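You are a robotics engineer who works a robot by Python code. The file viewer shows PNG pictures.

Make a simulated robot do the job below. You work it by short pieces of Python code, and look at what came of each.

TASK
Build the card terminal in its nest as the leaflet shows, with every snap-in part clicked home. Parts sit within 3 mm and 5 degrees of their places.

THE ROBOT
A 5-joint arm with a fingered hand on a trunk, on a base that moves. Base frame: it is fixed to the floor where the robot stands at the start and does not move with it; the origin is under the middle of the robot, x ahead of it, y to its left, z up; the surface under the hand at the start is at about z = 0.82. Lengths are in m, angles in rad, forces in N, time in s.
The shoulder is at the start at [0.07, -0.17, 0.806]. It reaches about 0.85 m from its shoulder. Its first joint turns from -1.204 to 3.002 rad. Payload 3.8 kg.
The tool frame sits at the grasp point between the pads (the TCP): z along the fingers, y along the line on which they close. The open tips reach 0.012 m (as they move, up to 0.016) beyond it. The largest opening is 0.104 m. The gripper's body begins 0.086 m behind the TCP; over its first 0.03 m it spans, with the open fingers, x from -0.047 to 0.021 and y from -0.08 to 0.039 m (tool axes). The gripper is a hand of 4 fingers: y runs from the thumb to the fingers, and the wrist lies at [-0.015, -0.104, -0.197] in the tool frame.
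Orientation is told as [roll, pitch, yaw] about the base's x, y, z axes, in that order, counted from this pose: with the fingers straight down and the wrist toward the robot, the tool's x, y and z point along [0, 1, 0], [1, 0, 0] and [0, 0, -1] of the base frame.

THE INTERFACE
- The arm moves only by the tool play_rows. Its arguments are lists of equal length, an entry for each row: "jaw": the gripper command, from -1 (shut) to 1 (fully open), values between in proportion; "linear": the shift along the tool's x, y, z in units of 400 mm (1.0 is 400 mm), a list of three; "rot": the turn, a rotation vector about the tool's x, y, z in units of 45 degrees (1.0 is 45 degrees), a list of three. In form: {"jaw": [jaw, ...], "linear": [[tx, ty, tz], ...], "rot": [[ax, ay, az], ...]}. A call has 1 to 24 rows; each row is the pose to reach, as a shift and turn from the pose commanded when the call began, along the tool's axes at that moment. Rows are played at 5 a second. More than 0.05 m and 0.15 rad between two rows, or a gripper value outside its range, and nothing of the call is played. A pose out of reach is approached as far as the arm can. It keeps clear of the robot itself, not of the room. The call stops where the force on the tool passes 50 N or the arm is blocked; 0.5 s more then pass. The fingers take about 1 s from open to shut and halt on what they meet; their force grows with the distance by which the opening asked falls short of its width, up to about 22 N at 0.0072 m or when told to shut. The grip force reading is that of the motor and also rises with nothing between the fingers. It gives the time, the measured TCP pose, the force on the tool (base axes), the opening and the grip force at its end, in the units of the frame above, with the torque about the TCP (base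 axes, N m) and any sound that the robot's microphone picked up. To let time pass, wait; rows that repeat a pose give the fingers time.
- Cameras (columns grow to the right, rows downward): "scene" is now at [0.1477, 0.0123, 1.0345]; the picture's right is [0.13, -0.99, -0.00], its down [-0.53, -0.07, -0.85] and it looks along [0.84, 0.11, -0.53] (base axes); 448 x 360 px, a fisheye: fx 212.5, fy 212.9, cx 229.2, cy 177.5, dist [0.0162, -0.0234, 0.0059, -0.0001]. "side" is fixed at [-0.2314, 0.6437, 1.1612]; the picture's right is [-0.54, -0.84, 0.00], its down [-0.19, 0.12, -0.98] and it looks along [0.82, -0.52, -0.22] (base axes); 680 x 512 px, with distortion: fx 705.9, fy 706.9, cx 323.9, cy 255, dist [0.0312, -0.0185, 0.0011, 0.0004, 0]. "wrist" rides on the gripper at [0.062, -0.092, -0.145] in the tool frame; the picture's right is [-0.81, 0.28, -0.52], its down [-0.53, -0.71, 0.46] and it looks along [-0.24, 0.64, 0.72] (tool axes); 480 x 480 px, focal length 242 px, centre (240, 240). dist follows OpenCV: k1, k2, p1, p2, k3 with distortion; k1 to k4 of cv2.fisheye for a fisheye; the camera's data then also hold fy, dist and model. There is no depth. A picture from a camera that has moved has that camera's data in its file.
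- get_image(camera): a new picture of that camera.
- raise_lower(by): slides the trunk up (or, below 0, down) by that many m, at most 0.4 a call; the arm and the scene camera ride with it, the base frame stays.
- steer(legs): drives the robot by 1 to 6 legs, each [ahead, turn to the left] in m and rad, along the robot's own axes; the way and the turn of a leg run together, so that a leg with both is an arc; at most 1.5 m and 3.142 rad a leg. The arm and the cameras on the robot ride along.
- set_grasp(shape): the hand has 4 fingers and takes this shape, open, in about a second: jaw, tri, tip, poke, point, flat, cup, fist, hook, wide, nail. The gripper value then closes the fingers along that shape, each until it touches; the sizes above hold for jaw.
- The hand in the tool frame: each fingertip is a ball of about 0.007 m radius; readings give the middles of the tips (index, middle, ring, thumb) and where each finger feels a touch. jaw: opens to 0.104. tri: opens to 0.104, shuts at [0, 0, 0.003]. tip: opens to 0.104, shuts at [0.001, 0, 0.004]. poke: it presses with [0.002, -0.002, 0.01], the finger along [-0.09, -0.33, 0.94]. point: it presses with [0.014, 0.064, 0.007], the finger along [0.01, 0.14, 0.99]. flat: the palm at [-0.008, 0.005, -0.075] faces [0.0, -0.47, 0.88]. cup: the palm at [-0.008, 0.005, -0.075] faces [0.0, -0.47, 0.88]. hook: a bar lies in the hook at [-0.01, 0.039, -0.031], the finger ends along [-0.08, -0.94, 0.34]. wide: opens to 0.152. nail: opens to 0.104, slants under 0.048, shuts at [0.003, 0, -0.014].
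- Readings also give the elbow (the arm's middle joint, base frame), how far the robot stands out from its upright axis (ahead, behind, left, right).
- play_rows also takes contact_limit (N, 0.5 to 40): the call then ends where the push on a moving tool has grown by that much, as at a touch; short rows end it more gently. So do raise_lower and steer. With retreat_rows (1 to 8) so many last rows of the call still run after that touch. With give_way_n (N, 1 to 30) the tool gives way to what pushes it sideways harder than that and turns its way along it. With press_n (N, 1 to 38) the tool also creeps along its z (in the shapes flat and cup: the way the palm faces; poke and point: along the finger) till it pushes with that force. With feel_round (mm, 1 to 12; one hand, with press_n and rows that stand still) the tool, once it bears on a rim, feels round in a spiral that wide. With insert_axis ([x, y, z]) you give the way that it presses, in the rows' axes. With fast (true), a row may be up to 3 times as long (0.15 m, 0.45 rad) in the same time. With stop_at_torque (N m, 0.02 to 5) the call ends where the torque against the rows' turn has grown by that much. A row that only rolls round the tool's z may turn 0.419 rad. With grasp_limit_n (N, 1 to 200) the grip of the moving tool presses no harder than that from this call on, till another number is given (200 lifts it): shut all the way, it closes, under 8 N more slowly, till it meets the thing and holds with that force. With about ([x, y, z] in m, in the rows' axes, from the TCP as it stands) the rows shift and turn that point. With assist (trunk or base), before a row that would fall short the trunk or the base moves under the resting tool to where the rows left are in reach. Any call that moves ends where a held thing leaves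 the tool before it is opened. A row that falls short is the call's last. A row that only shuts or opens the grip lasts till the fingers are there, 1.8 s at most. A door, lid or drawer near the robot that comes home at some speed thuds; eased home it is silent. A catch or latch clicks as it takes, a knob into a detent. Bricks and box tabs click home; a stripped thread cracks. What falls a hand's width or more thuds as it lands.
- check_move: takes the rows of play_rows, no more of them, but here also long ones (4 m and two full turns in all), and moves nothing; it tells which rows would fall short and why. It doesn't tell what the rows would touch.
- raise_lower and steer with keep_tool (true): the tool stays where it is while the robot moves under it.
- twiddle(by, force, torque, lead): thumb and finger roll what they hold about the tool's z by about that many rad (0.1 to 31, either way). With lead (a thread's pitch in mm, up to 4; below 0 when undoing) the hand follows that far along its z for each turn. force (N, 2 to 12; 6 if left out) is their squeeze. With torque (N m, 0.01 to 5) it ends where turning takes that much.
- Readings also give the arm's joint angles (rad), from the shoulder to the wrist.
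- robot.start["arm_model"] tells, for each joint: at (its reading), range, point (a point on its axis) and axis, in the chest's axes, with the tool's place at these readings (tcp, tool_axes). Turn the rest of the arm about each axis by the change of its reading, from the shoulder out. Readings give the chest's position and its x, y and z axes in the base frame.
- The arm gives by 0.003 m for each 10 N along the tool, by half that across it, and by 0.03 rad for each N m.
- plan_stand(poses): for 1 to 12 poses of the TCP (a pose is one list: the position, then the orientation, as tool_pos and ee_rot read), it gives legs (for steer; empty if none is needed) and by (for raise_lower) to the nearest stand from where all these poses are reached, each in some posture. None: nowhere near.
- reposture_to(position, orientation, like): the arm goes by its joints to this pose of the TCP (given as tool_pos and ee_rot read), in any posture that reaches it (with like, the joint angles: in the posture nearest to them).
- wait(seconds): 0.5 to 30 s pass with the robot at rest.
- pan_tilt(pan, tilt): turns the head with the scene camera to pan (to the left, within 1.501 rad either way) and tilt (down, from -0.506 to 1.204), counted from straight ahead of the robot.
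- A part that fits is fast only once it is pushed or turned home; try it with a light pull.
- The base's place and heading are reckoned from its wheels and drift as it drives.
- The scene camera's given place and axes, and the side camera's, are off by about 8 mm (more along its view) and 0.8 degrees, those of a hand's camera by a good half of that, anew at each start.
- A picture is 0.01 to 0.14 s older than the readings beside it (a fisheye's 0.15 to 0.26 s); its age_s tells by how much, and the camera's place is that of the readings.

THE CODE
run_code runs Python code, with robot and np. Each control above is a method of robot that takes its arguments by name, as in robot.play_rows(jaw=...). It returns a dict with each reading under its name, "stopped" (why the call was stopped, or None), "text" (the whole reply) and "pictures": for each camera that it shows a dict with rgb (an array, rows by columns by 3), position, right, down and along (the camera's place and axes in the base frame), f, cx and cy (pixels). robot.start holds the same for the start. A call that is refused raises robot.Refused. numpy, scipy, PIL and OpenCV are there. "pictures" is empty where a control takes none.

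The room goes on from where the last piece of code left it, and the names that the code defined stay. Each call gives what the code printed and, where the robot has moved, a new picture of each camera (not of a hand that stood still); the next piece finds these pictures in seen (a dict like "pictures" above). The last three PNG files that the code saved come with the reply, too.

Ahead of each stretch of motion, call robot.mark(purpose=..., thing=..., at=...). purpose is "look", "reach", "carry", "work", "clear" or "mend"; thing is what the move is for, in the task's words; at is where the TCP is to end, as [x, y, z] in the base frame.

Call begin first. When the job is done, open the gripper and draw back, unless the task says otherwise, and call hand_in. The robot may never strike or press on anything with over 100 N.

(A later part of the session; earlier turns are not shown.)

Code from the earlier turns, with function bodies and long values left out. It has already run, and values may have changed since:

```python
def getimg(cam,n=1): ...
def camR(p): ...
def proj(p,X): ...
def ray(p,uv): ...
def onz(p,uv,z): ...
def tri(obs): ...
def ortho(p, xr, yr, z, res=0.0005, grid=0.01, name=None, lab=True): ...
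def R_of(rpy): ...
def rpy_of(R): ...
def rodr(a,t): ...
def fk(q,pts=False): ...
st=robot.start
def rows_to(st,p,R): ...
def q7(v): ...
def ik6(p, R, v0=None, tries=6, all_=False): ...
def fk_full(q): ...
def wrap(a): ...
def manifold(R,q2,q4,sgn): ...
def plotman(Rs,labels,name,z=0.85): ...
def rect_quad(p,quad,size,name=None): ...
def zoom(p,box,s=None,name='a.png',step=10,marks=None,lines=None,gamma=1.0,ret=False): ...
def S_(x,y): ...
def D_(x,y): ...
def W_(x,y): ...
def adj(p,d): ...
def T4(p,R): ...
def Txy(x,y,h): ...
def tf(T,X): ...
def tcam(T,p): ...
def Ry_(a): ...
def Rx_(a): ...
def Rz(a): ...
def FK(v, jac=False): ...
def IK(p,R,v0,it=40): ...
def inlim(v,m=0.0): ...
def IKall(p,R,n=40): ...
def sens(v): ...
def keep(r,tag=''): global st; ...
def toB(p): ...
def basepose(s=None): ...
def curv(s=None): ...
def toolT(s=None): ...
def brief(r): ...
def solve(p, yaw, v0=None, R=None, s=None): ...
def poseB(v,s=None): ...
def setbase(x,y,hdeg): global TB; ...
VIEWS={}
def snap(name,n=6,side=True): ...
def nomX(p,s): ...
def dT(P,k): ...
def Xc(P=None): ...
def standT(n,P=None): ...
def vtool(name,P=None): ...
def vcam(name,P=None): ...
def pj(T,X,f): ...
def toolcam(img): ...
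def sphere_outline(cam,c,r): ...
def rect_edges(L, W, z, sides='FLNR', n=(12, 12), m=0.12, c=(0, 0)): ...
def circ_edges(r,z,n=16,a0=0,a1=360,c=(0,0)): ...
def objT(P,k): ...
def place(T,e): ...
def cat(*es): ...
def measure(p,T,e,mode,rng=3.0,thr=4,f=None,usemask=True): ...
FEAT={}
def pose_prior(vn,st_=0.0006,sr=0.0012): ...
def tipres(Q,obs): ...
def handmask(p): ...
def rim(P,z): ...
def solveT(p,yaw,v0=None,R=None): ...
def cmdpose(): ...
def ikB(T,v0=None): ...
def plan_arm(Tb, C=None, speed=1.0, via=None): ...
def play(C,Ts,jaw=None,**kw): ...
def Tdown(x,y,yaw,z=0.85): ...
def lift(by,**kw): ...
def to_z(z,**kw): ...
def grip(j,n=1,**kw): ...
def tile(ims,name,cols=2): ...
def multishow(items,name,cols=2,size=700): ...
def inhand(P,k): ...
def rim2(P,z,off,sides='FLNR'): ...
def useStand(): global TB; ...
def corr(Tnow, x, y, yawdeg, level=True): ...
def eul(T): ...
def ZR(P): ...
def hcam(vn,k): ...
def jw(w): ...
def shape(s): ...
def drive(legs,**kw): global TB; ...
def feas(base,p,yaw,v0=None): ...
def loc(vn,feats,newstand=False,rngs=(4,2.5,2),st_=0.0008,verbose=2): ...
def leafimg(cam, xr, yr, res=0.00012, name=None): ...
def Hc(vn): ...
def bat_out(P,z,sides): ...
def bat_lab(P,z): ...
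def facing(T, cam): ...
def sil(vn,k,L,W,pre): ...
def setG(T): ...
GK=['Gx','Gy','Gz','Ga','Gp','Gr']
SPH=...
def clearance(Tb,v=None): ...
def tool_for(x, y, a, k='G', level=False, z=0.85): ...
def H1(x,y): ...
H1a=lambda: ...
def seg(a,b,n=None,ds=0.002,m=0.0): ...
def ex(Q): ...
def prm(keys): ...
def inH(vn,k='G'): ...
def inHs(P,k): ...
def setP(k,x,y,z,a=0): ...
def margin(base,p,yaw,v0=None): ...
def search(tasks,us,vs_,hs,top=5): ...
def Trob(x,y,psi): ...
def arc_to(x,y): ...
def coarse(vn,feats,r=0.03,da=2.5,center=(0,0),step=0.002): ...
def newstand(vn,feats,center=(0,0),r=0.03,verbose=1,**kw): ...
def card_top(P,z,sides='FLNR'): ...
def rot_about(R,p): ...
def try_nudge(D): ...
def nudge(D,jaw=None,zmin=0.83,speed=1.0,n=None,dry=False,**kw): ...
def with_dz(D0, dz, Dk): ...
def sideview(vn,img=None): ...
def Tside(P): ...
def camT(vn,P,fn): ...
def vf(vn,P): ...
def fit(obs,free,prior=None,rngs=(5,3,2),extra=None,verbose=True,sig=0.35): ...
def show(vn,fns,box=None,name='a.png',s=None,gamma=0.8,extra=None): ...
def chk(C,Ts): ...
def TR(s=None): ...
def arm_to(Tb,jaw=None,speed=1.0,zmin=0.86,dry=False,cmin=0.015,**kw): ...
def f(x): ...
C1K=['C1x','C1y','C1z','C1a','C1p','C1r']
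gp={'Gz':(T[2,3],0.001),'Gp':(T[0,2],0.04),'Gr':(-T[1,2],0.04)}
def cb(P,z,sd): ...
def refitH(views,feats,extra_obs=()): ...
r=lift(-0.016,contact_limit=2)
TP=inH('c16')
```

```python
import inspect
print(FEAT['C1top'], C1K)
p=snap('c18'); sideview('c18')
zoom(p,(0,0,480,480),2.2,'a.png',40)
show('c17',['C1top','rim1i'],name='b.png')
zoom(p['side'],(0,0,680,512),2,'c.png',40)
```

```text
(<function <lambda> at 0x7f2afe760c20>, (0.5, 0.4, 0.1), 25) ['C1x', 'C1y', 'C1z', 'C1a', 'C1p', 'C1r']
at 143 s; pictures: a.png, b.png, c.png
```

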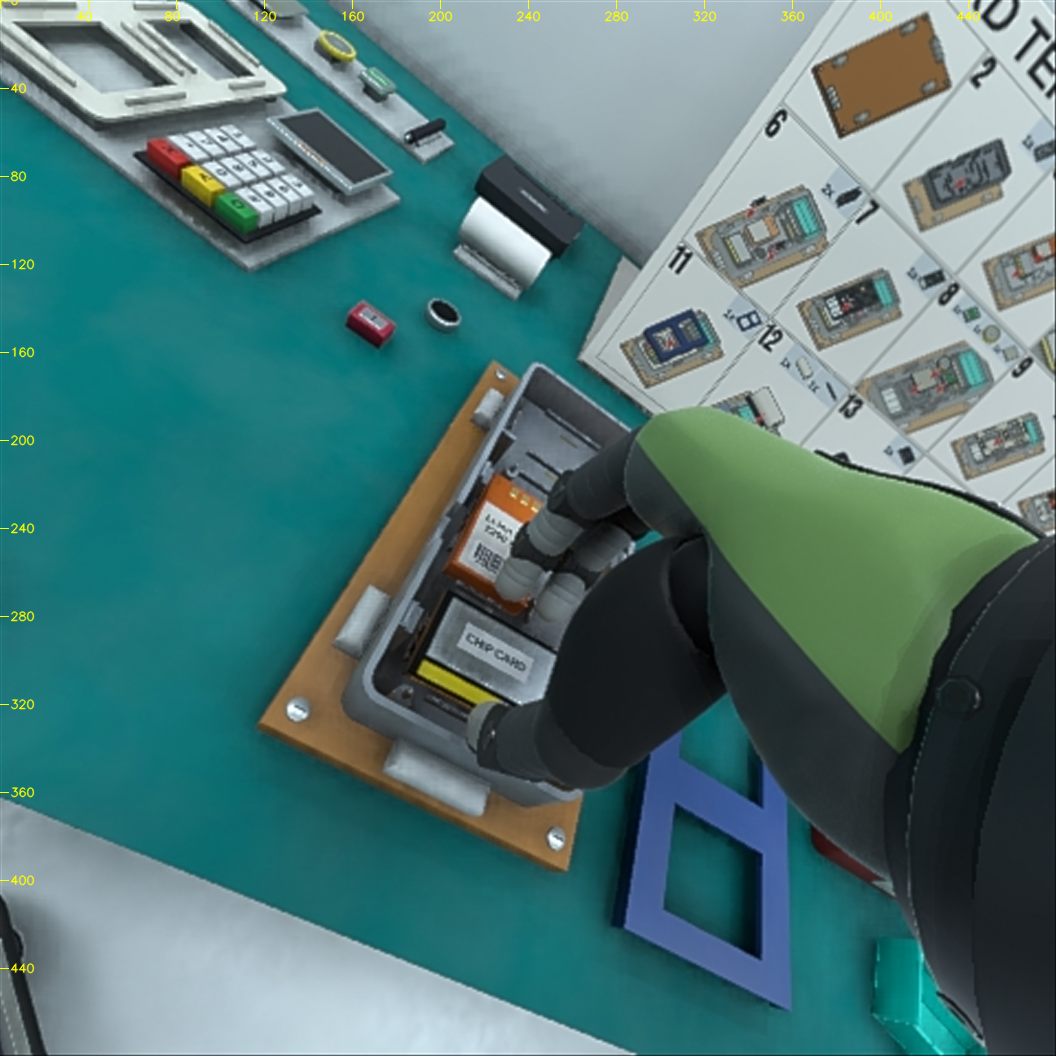

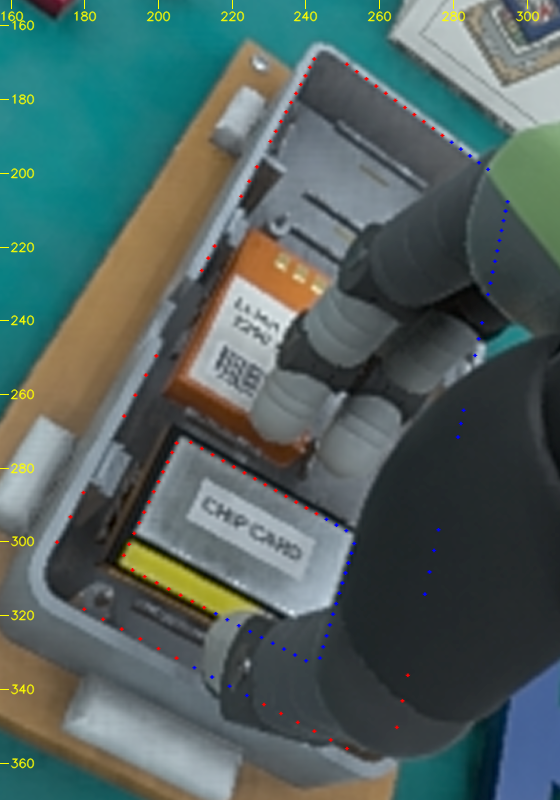

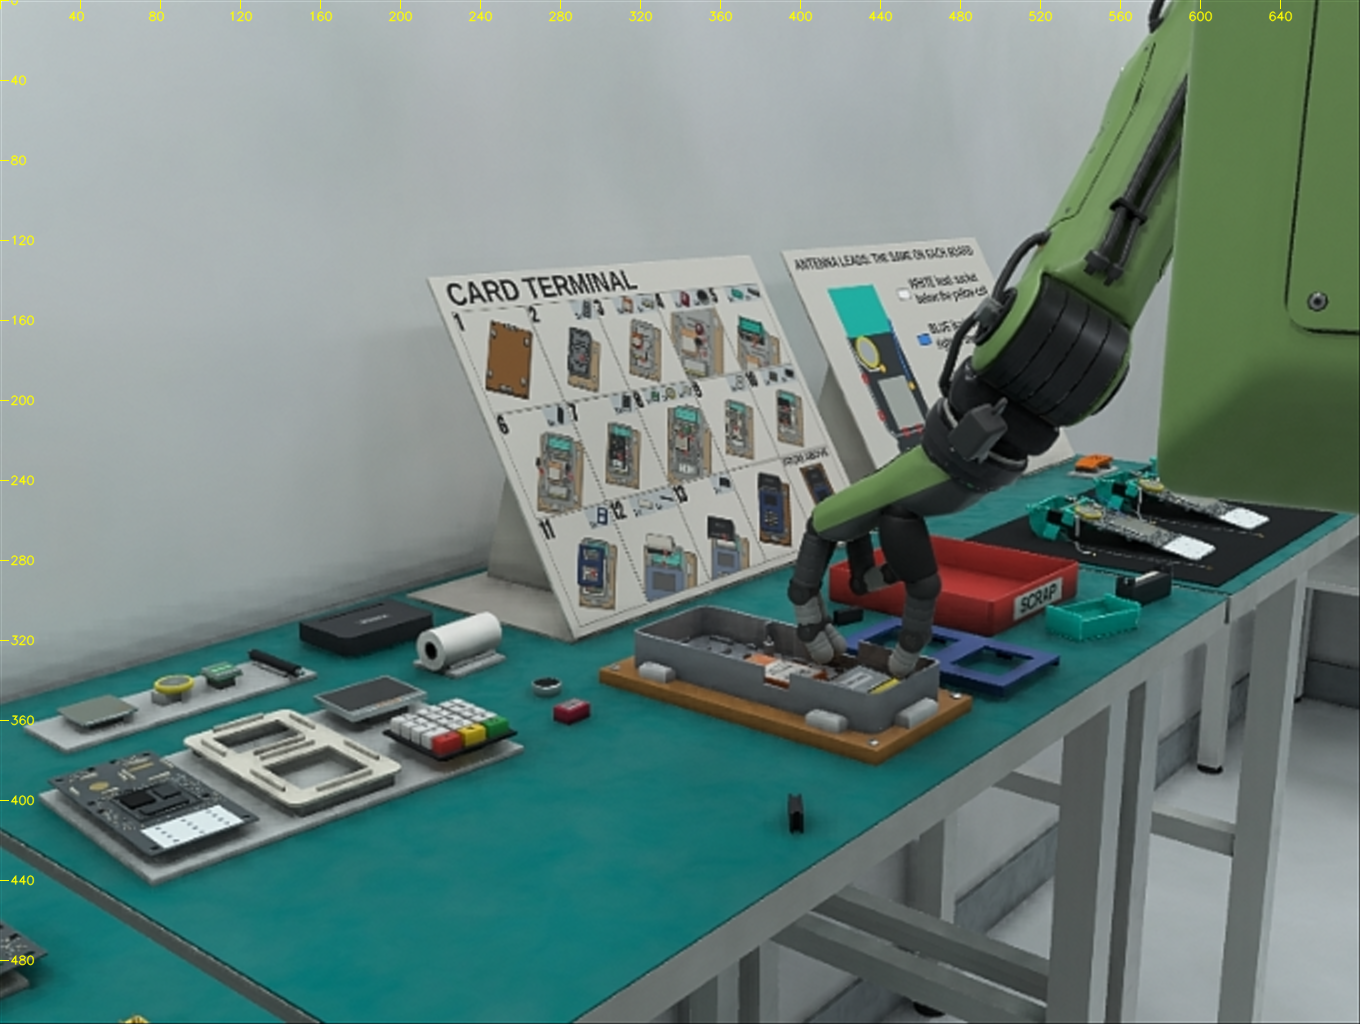

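```python
c=H1(-0.0637,0)
robot.mark(purpose='work',thing='card reader',at=toB([c[0],c[1],0.852]))
grip(-1)
p=snap('c19'); sideview('c19')
loc('c19',['rim1i','nL','nNb','sNL','sNR','sFL'],verbose=1)
fit([('c19','C1top'),('c19s','C1top'),('c18','C1top')],C1K,{'C1p':(0,0.05),'C1r':(0,0.05),'C1z':(0.013,0.003)},rngs=(3,2))
multishow([('c19',['C1top','rim1i'],(150,230,300,380)),('c19s',['C1top','rim1i'],(240,200,440,400))],'a.png')
```

```text
t 145.0 stop None | tcp [-62.2   0.4 863.3] rpy [ 0.92 -0.17  0.63] | F [-0.5, 0.3, -0.6] M [-0.02, -0.03, -0.01] | w 0.0002 gf 9.2 | base [-479.   260.3] 7.57 chest 1.2306
   >> mean force: [0.42, 0.06, 0.32]
   >> joints allow a turn about the tool's z of: [0.0, 0.0]
   tips [[0.0078, 0.0033, 0.0054], [-0.0096, 0.0032, 0.0041], [-0.025, -0.0069, -0.0559], [-0.0003, -0.0071, 0.0029]]
c19:rim1i 53/78 0.48 | c19:nL 30/30 0.12 | c19:nNb 20/20 0.23 | c19:sNL 10/10 0.30 | c19:sNR 10/10 0.21 | c19:sFL 10/10 0.67

c19:C1top 36/56 0.17 | c19s:C1top 38/56 0.64 | c18:C1top 32/56 0.75
C1x=-62.67(0.20)  C1y=0.50(0.17)  C1z=13.48(0.31)  C1a=1.43(0.42)  C1p=-4.71(0.54)  C1r=1.28(0.69)
at 145 s; pictures: scene, wrist, side, a.png
```

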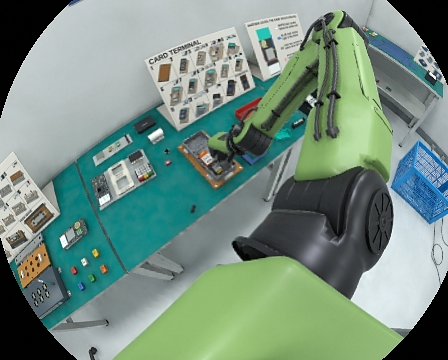

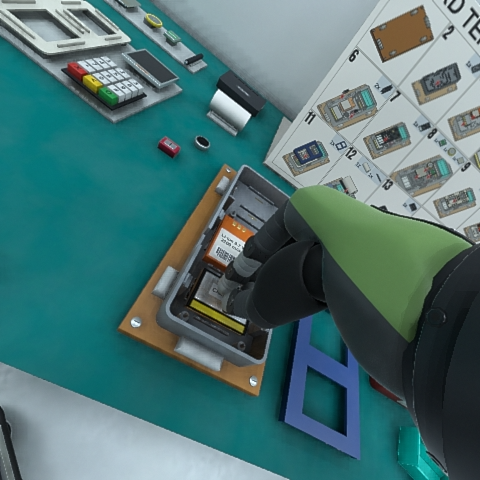

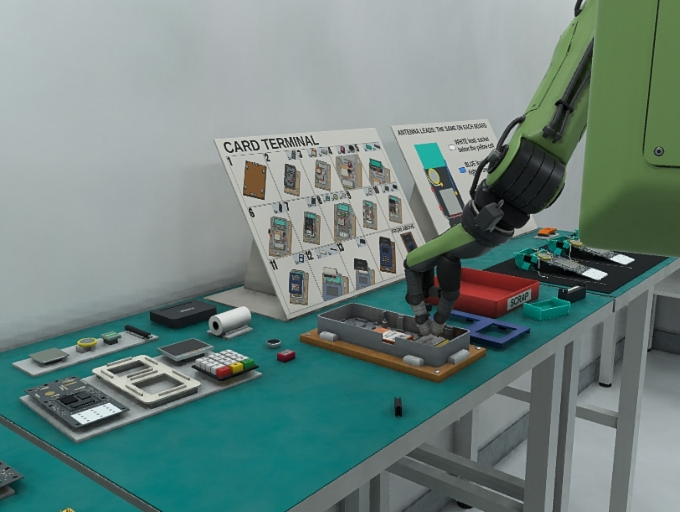

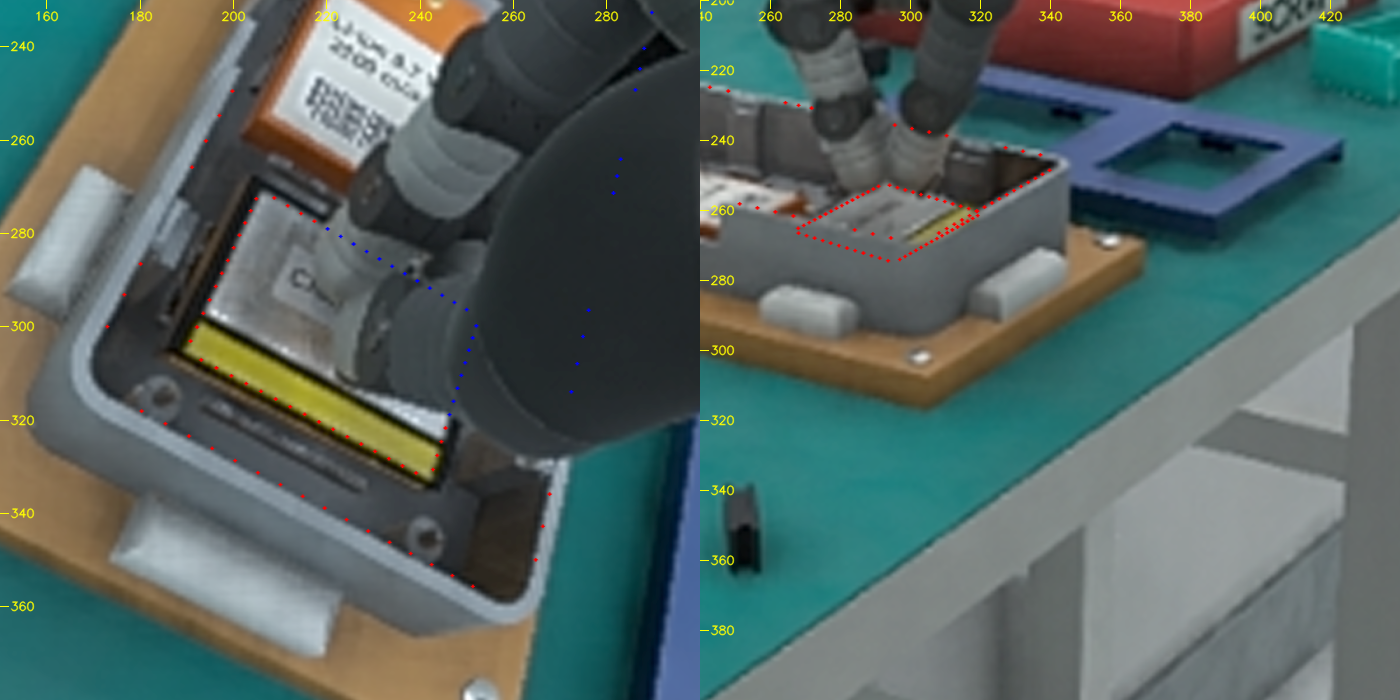

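```python
lift(-0.018,contact_limit=16)
p=snap('c20'); sideview('c20')
loc('c20',['rim1i','nL','nNb','sNL','sNR','sFL'],verbose=1)
fit([('c20','C1top'),('c20s','C1top')],C1K,{'C1p':(0,0.05),'C1r':(0,0.05),'C1z':(0.012,0.003)},rngs=(3,2))
multishow([('c20',['C1top','rim1i'],(150,230,300,380)),('c20s',['C1top','rim1i'],(240,200,440,400))],'a.png')
```

```text
t 146.6 stop the force on the tool changed by as much as was asked; the commanded pose is now the measured one | tcp [-61.1   1.1 854.6] rpy [ 0.97 -0.4   0.86] | F [-0.3, -1.0, 3.1] M [-0.01, 0.0, -0.01] | w 0.0002 gf 9.5 | base [-479.2  260.1] 7.6 chest 1.2168
   >> stopped: the force on the tool changed by as much as was asked; the commanded pose is now the measured one
c20:rim1i 53/78 0.48 | c20:nL 30/30 0.17 | c20:nNb 20/20 0.17 | c20:sNL 10/10 0.39 | c20:sNR 10/10 0.41 | c20:sFL 10/10 0.68

c20:C1top 34/56 0.13 | c20s:C1top 23/56 0.62
C1x=-62.30(0.23)  C1y=0.18(0.19)  C1z=12.92(0.33)  C1a=0.91(0.49)  C1p=-5.25(0.90)  C1r=-0.22(0.86)
at 147 s; pictures: scene, wrist, side, a.png
```

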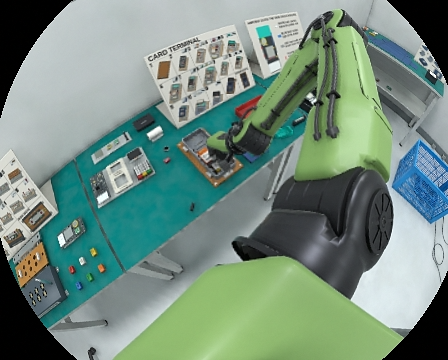

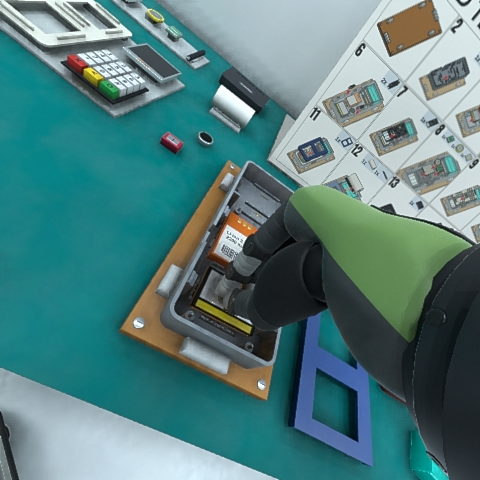

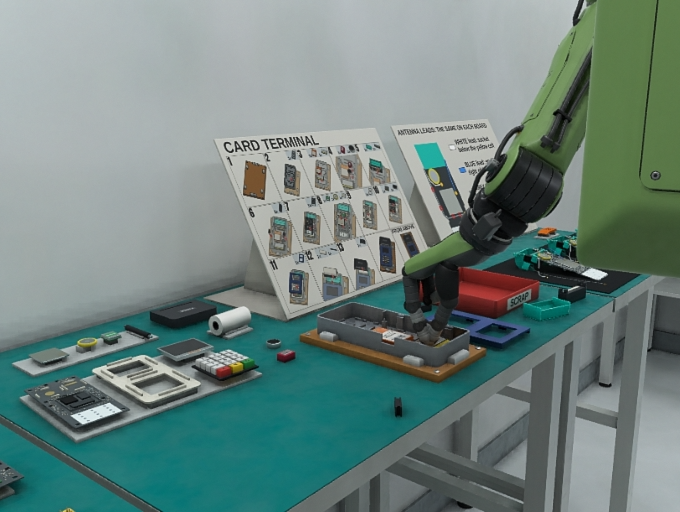

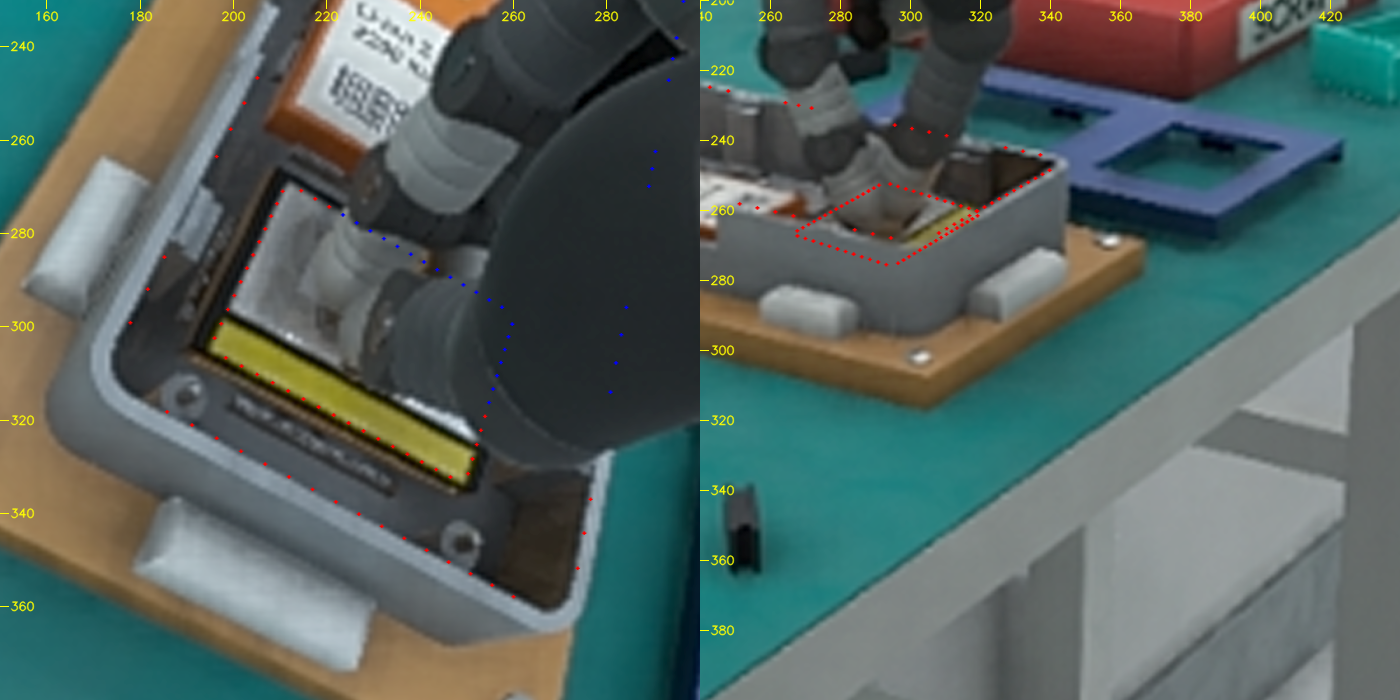

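```python
D=T4([-0.0035,0,0],np.eye(3))
print(nudge(D,dry=True))
Tt=toolT()
D2=with_dz(D,-0.0008,lambda a: rot_about(Ry_(a),Tt[:3,3]+[0,0,-0.012]))
print(nudge(D2,dry=True))
```

```text
nudge mm [-3.5   0.   -0.57] chest off 1.2
-0.0005652401520255257
free amount 0.001071334198831308
nudge mm [-3.49  0.   -0.8 ] chest off 1.2
-0.0008000020038921862
at 147 s; pictures: scene, wrist, side
```

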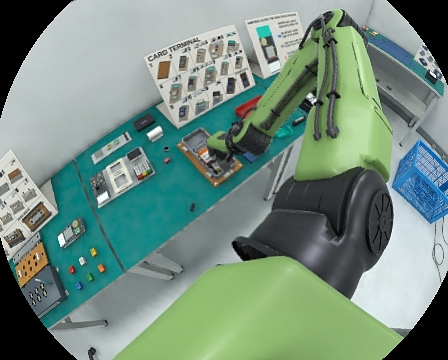

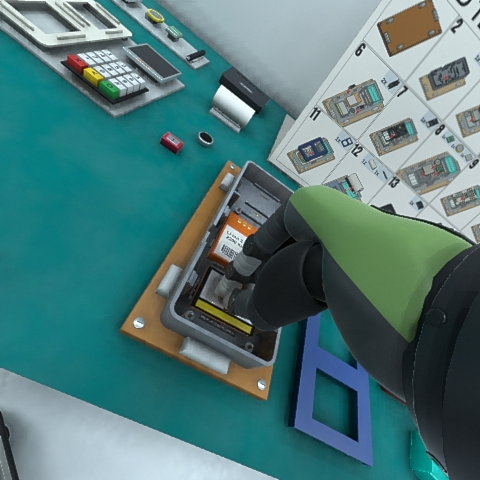

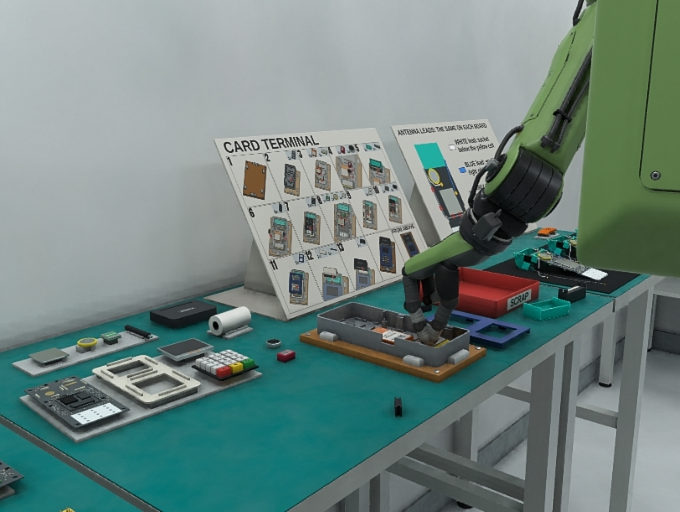

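```python
nudge(D2,n=2)
p=snap('c21'); sideview('c21')
loc('c21',['rim1i','nL','nNb','sNL','sNR','sFL'],verbose=1)
fit([('c21','C1top'),('c21s','C1top')],C1K,{'C1p':(0,0.05),'C1r':(0,0.05),'C1z':(0.012,0.003)},rngs=(3,2))
multishow([('c21',['C1top','rim1i'],(150,230,300,380)),('c21s',['C1top','rim1i'],(240,200,440,400))],'a.png')
```

```text
nudge mm [-3.49  0.   -0.8 ] chest off 1.2
t 147.3 stop None | tcp [-65.3   0.  852.3] rpy [ 0.92 -0.29  0.69] | F [-0.2, 0.8, 0.1] M [0.0, -0.01, 0.02] | w 0.0002 gf 9.2 | base [-479.3  260.2] 7.59 chest 1.2168
   >> joints allow a turn about the tool's z of: [0.0, 0.0]
c21:rim1i 53/78 0.26 | c21:nL 30/30 0.15 | c21:nNb 20/20 0.14 | c21:sNL 10/10 0.32 | c21:sNR 10/10 0.35 | c21:sFL 10/10 0.72

c21:C1top 30/56 0.30 | c21s:C1top 26/56 0.64
C1x=-64.75(0.19)  C1y=1.14(0.18)  C1z=14.67(0.22)  C1a=1.89(0.49)  C1p=-3.32(1.07)  C1r=5.33(0.57)
at 147 s; pictures: scene, wrist, side, a.png
```

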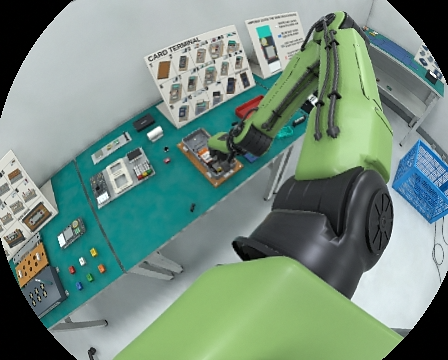

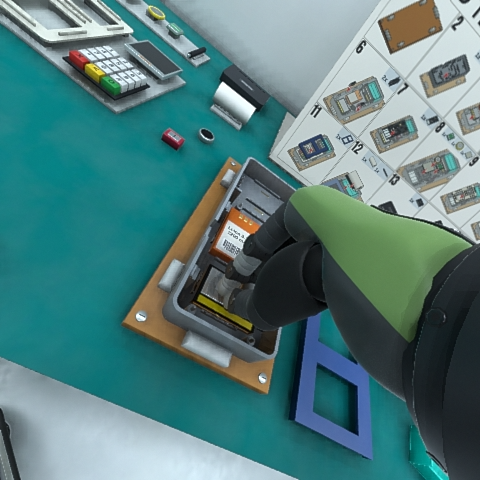

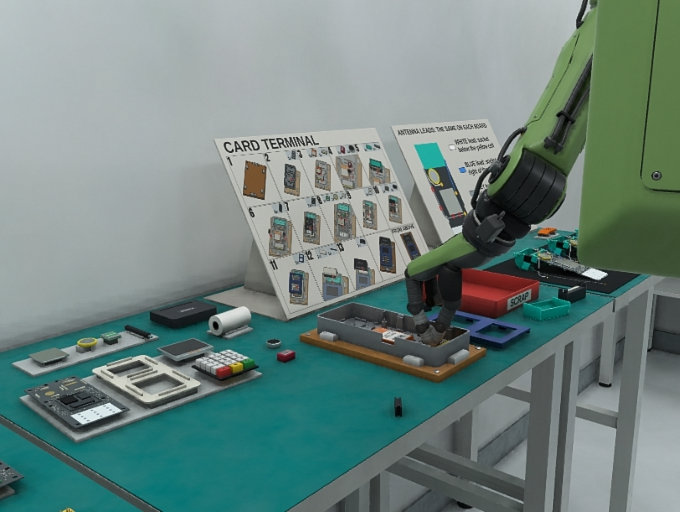

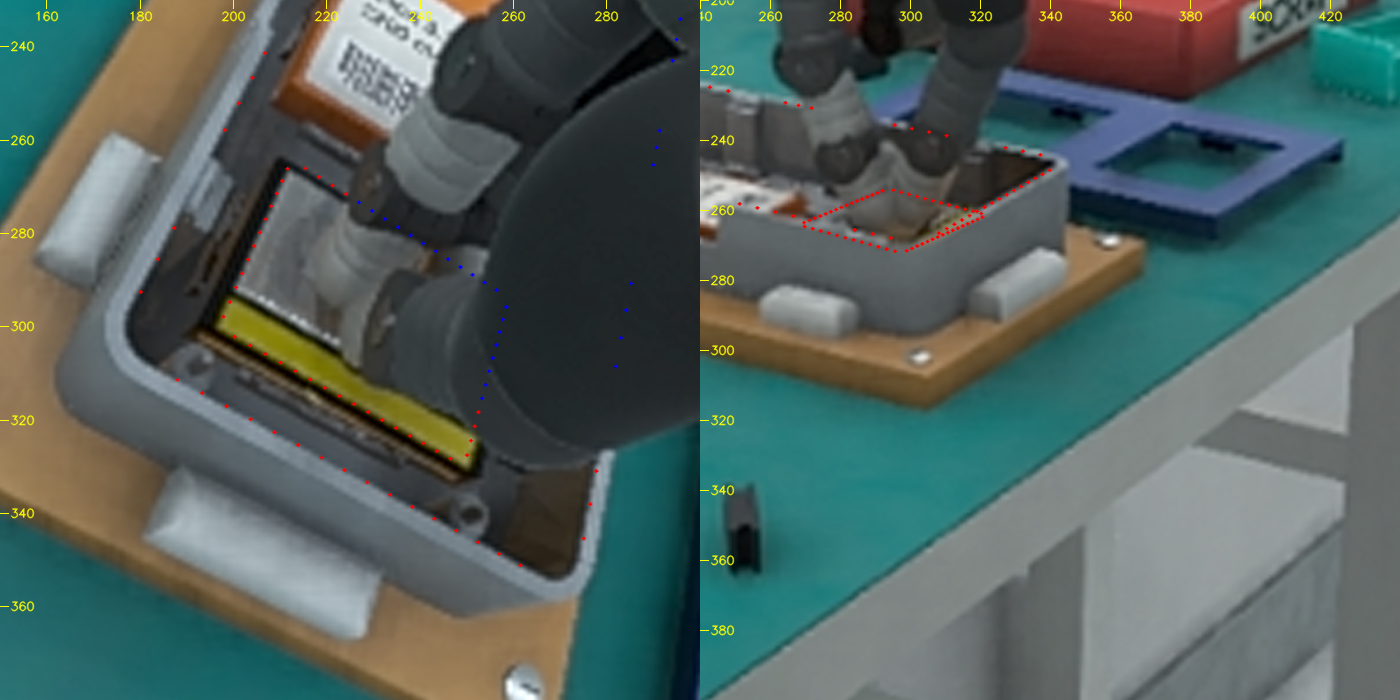

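```python
for x0 in (-0.0655,-0.067):
    setP('C1',x0,0,0.0115,0)
    fit([('c21','C1top')],C1K,{'C1p':(0,0.03),'C1r':(0,0.02),'C1z':(0.0115,0.001)},rngs=(3,2,1.5))
multishow([('c21',['C1top'],(180,250,280,350)),('c20',[],(180,250,280,350))],'a.png')
print(st['text'])
```

```text
c21:C1top 33/56 0.06
C1x=-63.63(0.42)  C1y=-0.17(0.26)  C1z=11.45(0.76)  C1a=-0.01(0.57)  C1p=0.15(1.03)  C1r=0.06(0.89)
c21:C1top 0/56 0.00
C1x=-306.03(0.00)  C1y=-0.03(0.00)  C1z=11.50(1.00)  C1a=-0.01(0.00)  C1p=0.00(1.72)  C1r=0.00(1.15)
time: 147.3
tool_pos: [0.4122, 0.0651, 0.8523]
ee_rot: [0.016, -0.005, 0.334]
ft_force: [-0.2, 0.8, 0.1]
moment: [0.0, -0.01, 0.02]
gripper_width: 0.0002
grip_force: 9.2
shape: tri
fingertips: [[0.0073, 0.0011, 0.0041], [-0.0084, 0.0019, 0.003], [-0.0261, -0.0037, -0.0644], [0.0006, -0.0048, 0.0031]]
joint angles: [-0.949, 1.983, 0.0, 2.349, 0.0, -0.846, 2.087]
elbow: [0.3239, -0.163, 1.2724]
joints allow a turn about the tool's z of: [0.0, 0.0]
trunk travel left (down, up): [-0.67, 0.27]
robot x, y, heading: [-0.0646, 0.1833, 0.456]
stands out: [0.419, 0.272, 0.309, 0.56]
chest position: [-0.0642, 0.1812, 1.2168]
chest axes: [[0.8985, 0.4389, 0.0001], [-0.4389, 0.8985, 0.0003], [0.0, -0.0003, 1.0]]
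head pan, tilt: [-0.852, 1.051]
at 147 s; pictures: a.png
```

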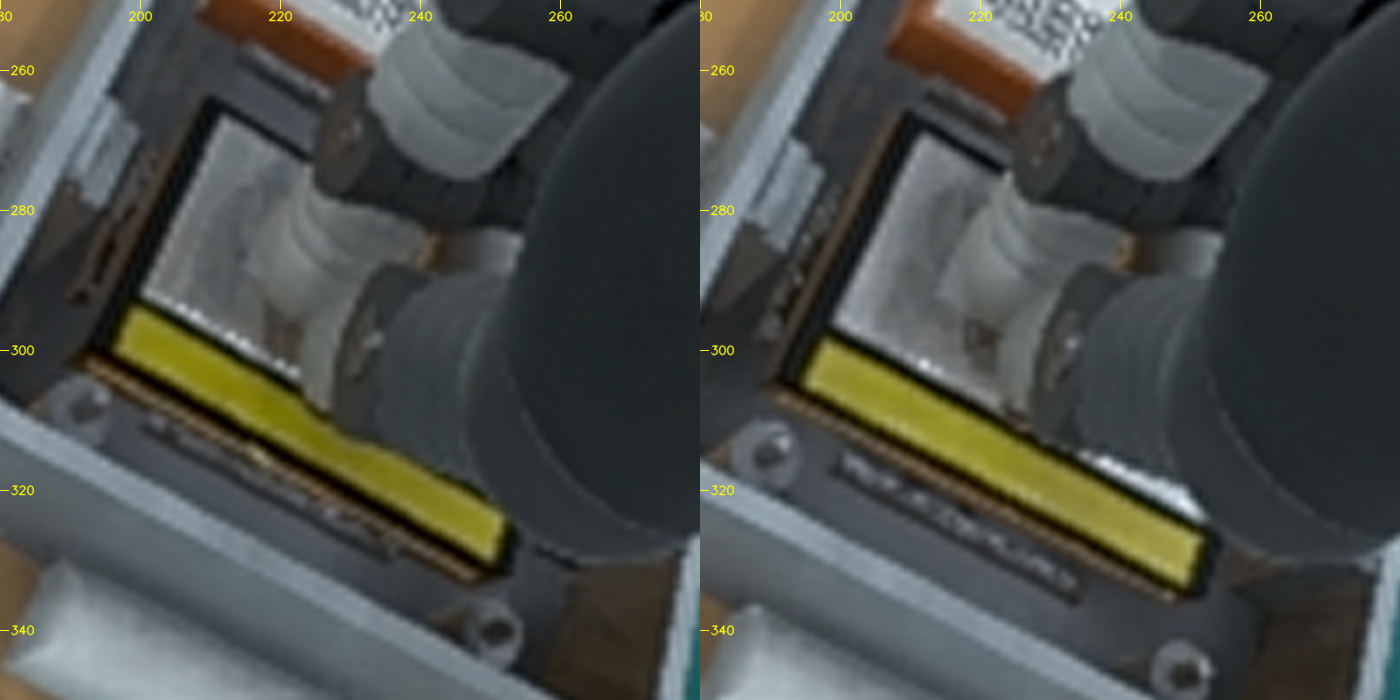

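```python
setP('C1',-0.0636,-0.0002,0.0115,0)
lift(-0.010,contact_limit=18)
p=snap('c22'); sideview('c22')
loc('c22',['rim1i','nL','nNb','sNL','sNR','sFL'],verbose=1)
fit([('c22','C1top')],C1K,{'C1p':(0,0.03),'C1r':(0,0.02),'C1z':(0.011,0.002)},rngs=(3,2,1.5))
```

```text
t 148.5 stop the force on the tool changed by as much as was asked; the commanded pose is now the measured one | tcp [-63.7   4.3 852.3] rpy [ 0.8  -0.8   0.57] | F [-2.7, -1.3, 22.0] M [0.11, 0.1, 0.02] | w 0.0002 gf 8.8 | base [-479.5  260.2] 7.59 chest 1.2125
   >> touch: [[0.0049, 0.0024, 0.0082], -, -, [0.0025, -0.0048, 0.0078]]
   >> heard: snap
   >> stopped: the force on the tool changed by as much as was asked; the commanded pose is now the measured one
c22:rim1i 52/78 0.72 | c22:nL 30/30 0.14 | c22:nNb 20/20 0.10 | c22:sNL 10/10 0.36 | c22:sNR 10/10 0.33 | c22:sFL 10/10 0.73

c22:C1top 32/56 0.07
C1x=-62.92(0.55)  C1y=0.72(0.36)  C1z=11.10(1.04)  C1a=-0.13(0.57)  C1p=0.10(1.10)  C1r=0.05(0.90)
at 149 s; pictures: scene, wrist, side
```

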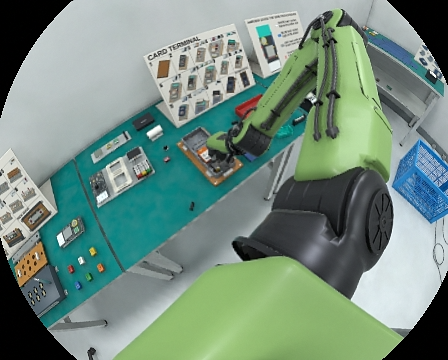

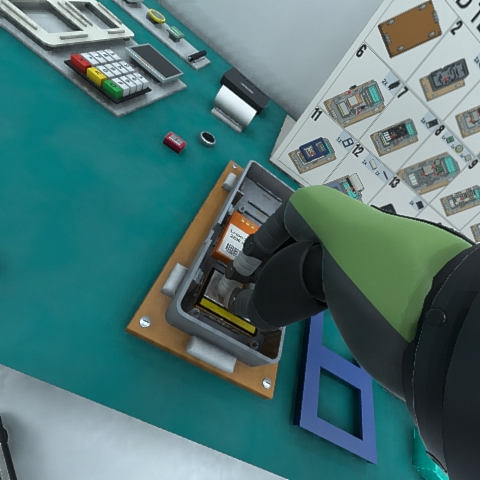

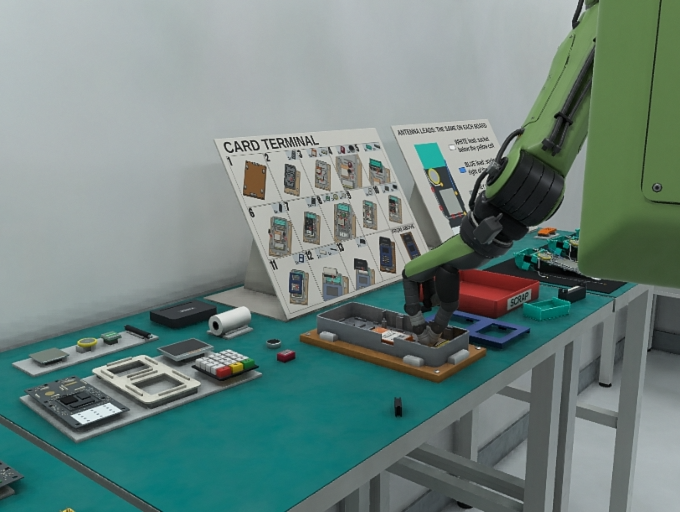

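```python
import time
b=basepose(); B=(b[0],b[1],np.degrees(b[2])); print(B)
for nm,p,ys in [('spk',(0.123,0.097,0.83),(-20,0,20,40,60,90)),('red',(0.081,0.121,0.83),(0,45,70,90)),('spkP',(-0.027,-0.023,0.84),(0,)),('redP',(0.006,-0.024,0.84),(0,90)),('well',(-0.102,-0.272,0.83),(-19,71)),('wellP',(0.06,0,0.85),(0,90)),('head',(-0.101,-0.368,0.84),(-3,87))]:
    print(nm,[ (y,round(margin(B,p,y)[0],2)) for y in ys])
print(SPH)
```

```text
(np.float64(-0.47951185604952273), np.float64(0.2602193503810323), np.float64(7.590946388143105))
spk [(-20, -1), (0, np.float64(-0.36)), (20, np.float64(-0.19)), (40, -1), (60, -1), (90, -1)]
red [(0, -1), (45, -1), (70, -1), (90, -1)]
spkP [(0, np.float64(0.31))]
redP [(0, np.float64(0.35)), (90, np.float64(0.32))]
well [(-19, np.float64(0.36)), (71, np.float64(0.14))]
wellP [(0, np.float64(0.1)), (90, -1)]
head [(-3, np.float64(0.4)), (87, -1)]
[((0, 0, 0), 0.012), ((0, 0.055, -0.01), 0.012), ((0, -0.055, -0.01), 0.012), ((0.008, 0.058, -0.045), 0.012), ((-0.03, 0.058, -0.045), 0.012), ((0.005, 0.02, -0.095), 0.02), ((-0.03, 0.02, -0.095), 0.02), ((-0.013, -0.03, -0.12), 0.04), ((-0.015, -0.06, -0.145), 0.042), ((-0.015, -0.104, -0.197), 0.055), ((0.066, -0.097, -0.155), 0.027)]
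at 149 s; pictures: none, as the robot has not moved
```

```python
tasks=[((0.081,0.121,0.83),90),((0.006,-0.024,0.84),0),((-0.027,-0.023,0.84),0),((0.123,0.097,0.83),40)]
t0=time.time()
o=search(tasks,np.arange(-0.52,-0.40,0.02),np.arange(0.12,0.40,0.03),[10,15,20,25,30,35],top=12)
print(time.time()-t0)
tasks2=tasks+[((-0.118,-0.266,0.83),-19),((0.06,0,0.85),0),((-0.101,-0.368,0.84),-3)]
o=search(tasks2,np.arange(-0.50,-0.38,0.02),np.arange(0.18,0.40,0.03),[8,12,16,20,24],top=8)
```

```text
0.374 [-0.5   0.39 20.  ] [0.4, 0.39, 0.37, 0.43]
0.372 [-0.48  0.39 20.  ] [0.41, 0.38, 0.37, 0.44]
0.371 [-0.52  0.39 25.  ] [0.37, 0.4, 0.39, 0.41]
0.358 [-0.44  0.39 15.  ] [0.43, 0.36, 0.36, 0.45]
0.356 [-0.46  0.39 15.  ] [0.4, 0.37, 0.36, 0.45]
0.343 [-0.52  0.36 25.  ] [0.39, 0.36, 0.34, 0.43]
0.339 [-0.42  0.39 15.  ] [0.44, 0.36, 0.34, 0.45]
0.336 [-0.42  0.39 10.  ] [0.34, 0.35, 0.34, 0.46]
0.336 [-0.5   0.36 25.  ] [0.41, 0.35, 0.34, 0.43]
0.327 [-0.5   0.36 20.  ] [0.4, 0.35, 0.33, 0.45]
0.325 [-0.46  0.39 20.  ] [0.42, 0.37, 0.32, 0.44]
0.322 [-0.48  0.39 15.  ] [0.32, 0.38, 0.36, 0.45]
7.185779333114624
0.236 [-0.46  0.33 16.  ] [0.33, 0.28, 0.24, 0.44, 0.28, 0.35, 0.24]
0.218 [-0.5  0.3 20. ] [0.25, 0.28, 0.22, 0.4, 0.26, 0.31, 0.29]
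0.217 [-0.4   0.36  8.  ] [0.27, 0.3, 0.28, 0.39, 0.36, 0.34, 0.22]
0.216 [-0.42  0.33 12.  ] [0.29, 0.25, 0.22, 0.4, 0.25, 0.32, 0.32]
0.216 [-0.44  0.33 16.  ] [0.37, 0.26, 0.23, 0.45, 0.22, 0.31, 0.23]
0.186 [-0.48  0.33 16.  ] [0.19, 0.31, 0.27, 0.39, 0.35, 0.37, 0.23]
0.183 [-0.4   0.33 12.  ] [0.33, 0.23, 0.21, 0.44, 0.18, 0.28, 0.31]
0.177 [-0.48  0.3  20.  ] [0.35, 0.25, 0.18, 0.45, 0.18, 0.33, 0.28]
at 149 s; pictures: none, as the robot has not moved
```

```python
def endpose(legs,b=None):
    x,y,h=basepose() if b is None else b
    for a,t in legs:
        x+=a*np.cos(h+t/2)*np.sinc(t/2/np.pi); y+=a*np.sin(h+t/2)*np.sinc(t/2/np.pi); h+=t
    return x,y,np.degrees(h)
def mm(B,tasks): return [round(float(margin(B,p,y)[0]),2) for p,y in tasks]
for L in (0.03,0.05,0.07):
    for t in (5,10,15,20):
        B=endpose([[L,np.radians(t)]]); print(L,t,np.round(B,3),round(np.hypot(B[0]+0.08,B[1]-0.39),3),mm(B,tasks2))
for B in [(-0.49,0.31,18),(-0.48,0.31,17),(-0.47,0.30,16),(-0.47,0.31,17),(-0.48,0.32,17),(-0.47,0.29,17),(-0.47,0.28,18),(-0.48,0.29,19)]:
    print(B,round(np.hypot(B[0]+0.08,B[1]-0.39),3),mm(B,tasks2))
```

```text
0.03 5 [-0.45   0.265 12.591] 0.39 [-1.0, 0.24, 0.13, 0.15, 0.2, 0.33, 0.42]
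0.03 10 [-0.45   0.267 17.591] 0.39 [0.23, 0.15, 0.02, 0.34, 0.04, 0.3, 0.44]
0.03 15 [-0.451  0.268 22.591] 0.39 [0.42, 0.06, -0.08, 0.44, -0.11, 0.22, 0.3]
0.03 20 [-0.451  0.269 27.591] 0.39 [0.45, -0.02, -0.55, 0.43, -0.18, 0.14, 0.1]
0.05 5 [-0.43   0.269 12.591] 0.371 [-1.0, 0.18, 0.06, 0.21, 0.13, 0.34, 0.43]
0.05 10 [-0.431  0.271 17.591] 0.37 [0.31, 0.09, -0.04, 0.4, -0.04, 0.25, 0.43]
0.05 15 [-0.431  0.273 22.591] 0.37 [0.46, 0.01, -0.07, 0.43, -0.15, 0.16, 0.25]
0.05 20 [-0.432  0.275 27.591] 0.37 [0.43, -0.06, -0.74, 0.42, -0.19, 0.07, 0.04]
0.07 5 [-0.411  0.272 12.591] 0.351 [-0.42, 0.12, -0.01, 0.27, 0.05, 0.29, 0.44]
0.07 10 [-0.411  0.275 17.591] 0.351 [0.36, 0.03, -0.06, 0.43, -0.1, 0.19, 0.39]
0.07 15 [-0.412  0.278 22.591] 0.35 [0.45, -0.01, -0.27, 0.42, -0.18, 0.1, 0.19]
0.07 20 [-0.413  0.281 27.591] 0.35 [0.37, -0.29, -0.65, 0.41, -0.19, -0.01, -0.03]
(-0.49, 0.31, 18) 0.418 [0.18, 0.29, 0.23, 0.38, 0.29, 0.34, 0.3]
(-0.48, 0.31, 17) 0.408 [0.18, 0.28, 0.22, 0.37, 0.28, 0.35, 0.32]
(-0.47, 0.3, 16) 0.4 [0.03, 0.26, 0.19, 0.34, 0.25, 0.35, 0.36]
(-0.47, 0.31, 17) 0.398 [0.28, 0.27, 0.2, 0.4, 0.24, 0.35, 0.32]
(-0.48, 0.32, 17) 0.406 [0.25, 0.29, 0.24, 0.4, 0.3, 0.36, 0.27]
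(-0.47, 0.29, 17) 0.403 [0.12, 0.24, 0.16, 0.34, 0.2, 0.34, 0.38]
(-0.47, 0.28, 18) 0.405 [0.19, 0.22, 0.12, 0.35, 0.14, 0.32, 0.4]
(-0.48, 0.29, 19) 0.412 [0.28, 0.24, 0.16, 0.39, 0.18, 0.33, 0.36]
at 149 s; pictures: none, as the robot has not moved
```

```python
for B in [(-0.4795,0.260,19),(-0.4795,0.260,21),(-0.47,0.262,17),(-0.47,0.262,19),(-0.47,0.262,21),(-0.46,0.264,17),(-0.46,0.264,19)]:
    print(B,mm(B,tasks2))
ims=[]
for vn in ['c21','c16','c9','b9']:
    ims.append(ortho(vcam(vn),(0.055,0.145),(0.075,0.15),0.8195+0.008,0.00015,0.01))
tile(ims,'a.png',3)
zoom(VIEWS['c21']['side'],(255,330,305,370),None,'b.png',5)
```

```text
(-0.4795, 0.26, 19) [-0.13, 0.21, 0.1, 0.31, 0.11, 0.28, 0.43]
(-0.4795, 0.26, 21) [0.29, 0.18, 0.05, 0.38, 0.04, 0.28, 0.43]
(-0.47, 0.262, 17) [-1.0, 0.22, 0.11, 0.26, 0.14, 0.29, 0.43]
(-0.47, 0.262, 19) [0.16, 0.19, 0.06, 0.33, 0.07, 0.3, 0.43]
(-0.47, 0.262, 21) [0.32, 0.15, 0.02, 0.41, -0.0, 0.3, 0.41]
(-0.46, 0.264, 17) [-0.28, 0.19, 0.07, 0.29, 0.09, 0.31, 0.43]
(-0.46, 0.264, 19) [0.28, 0.16, 0.02, 0.36, 0.02, 0.3, 0.44]
at 149 s; pictures: a.png, b.png
```

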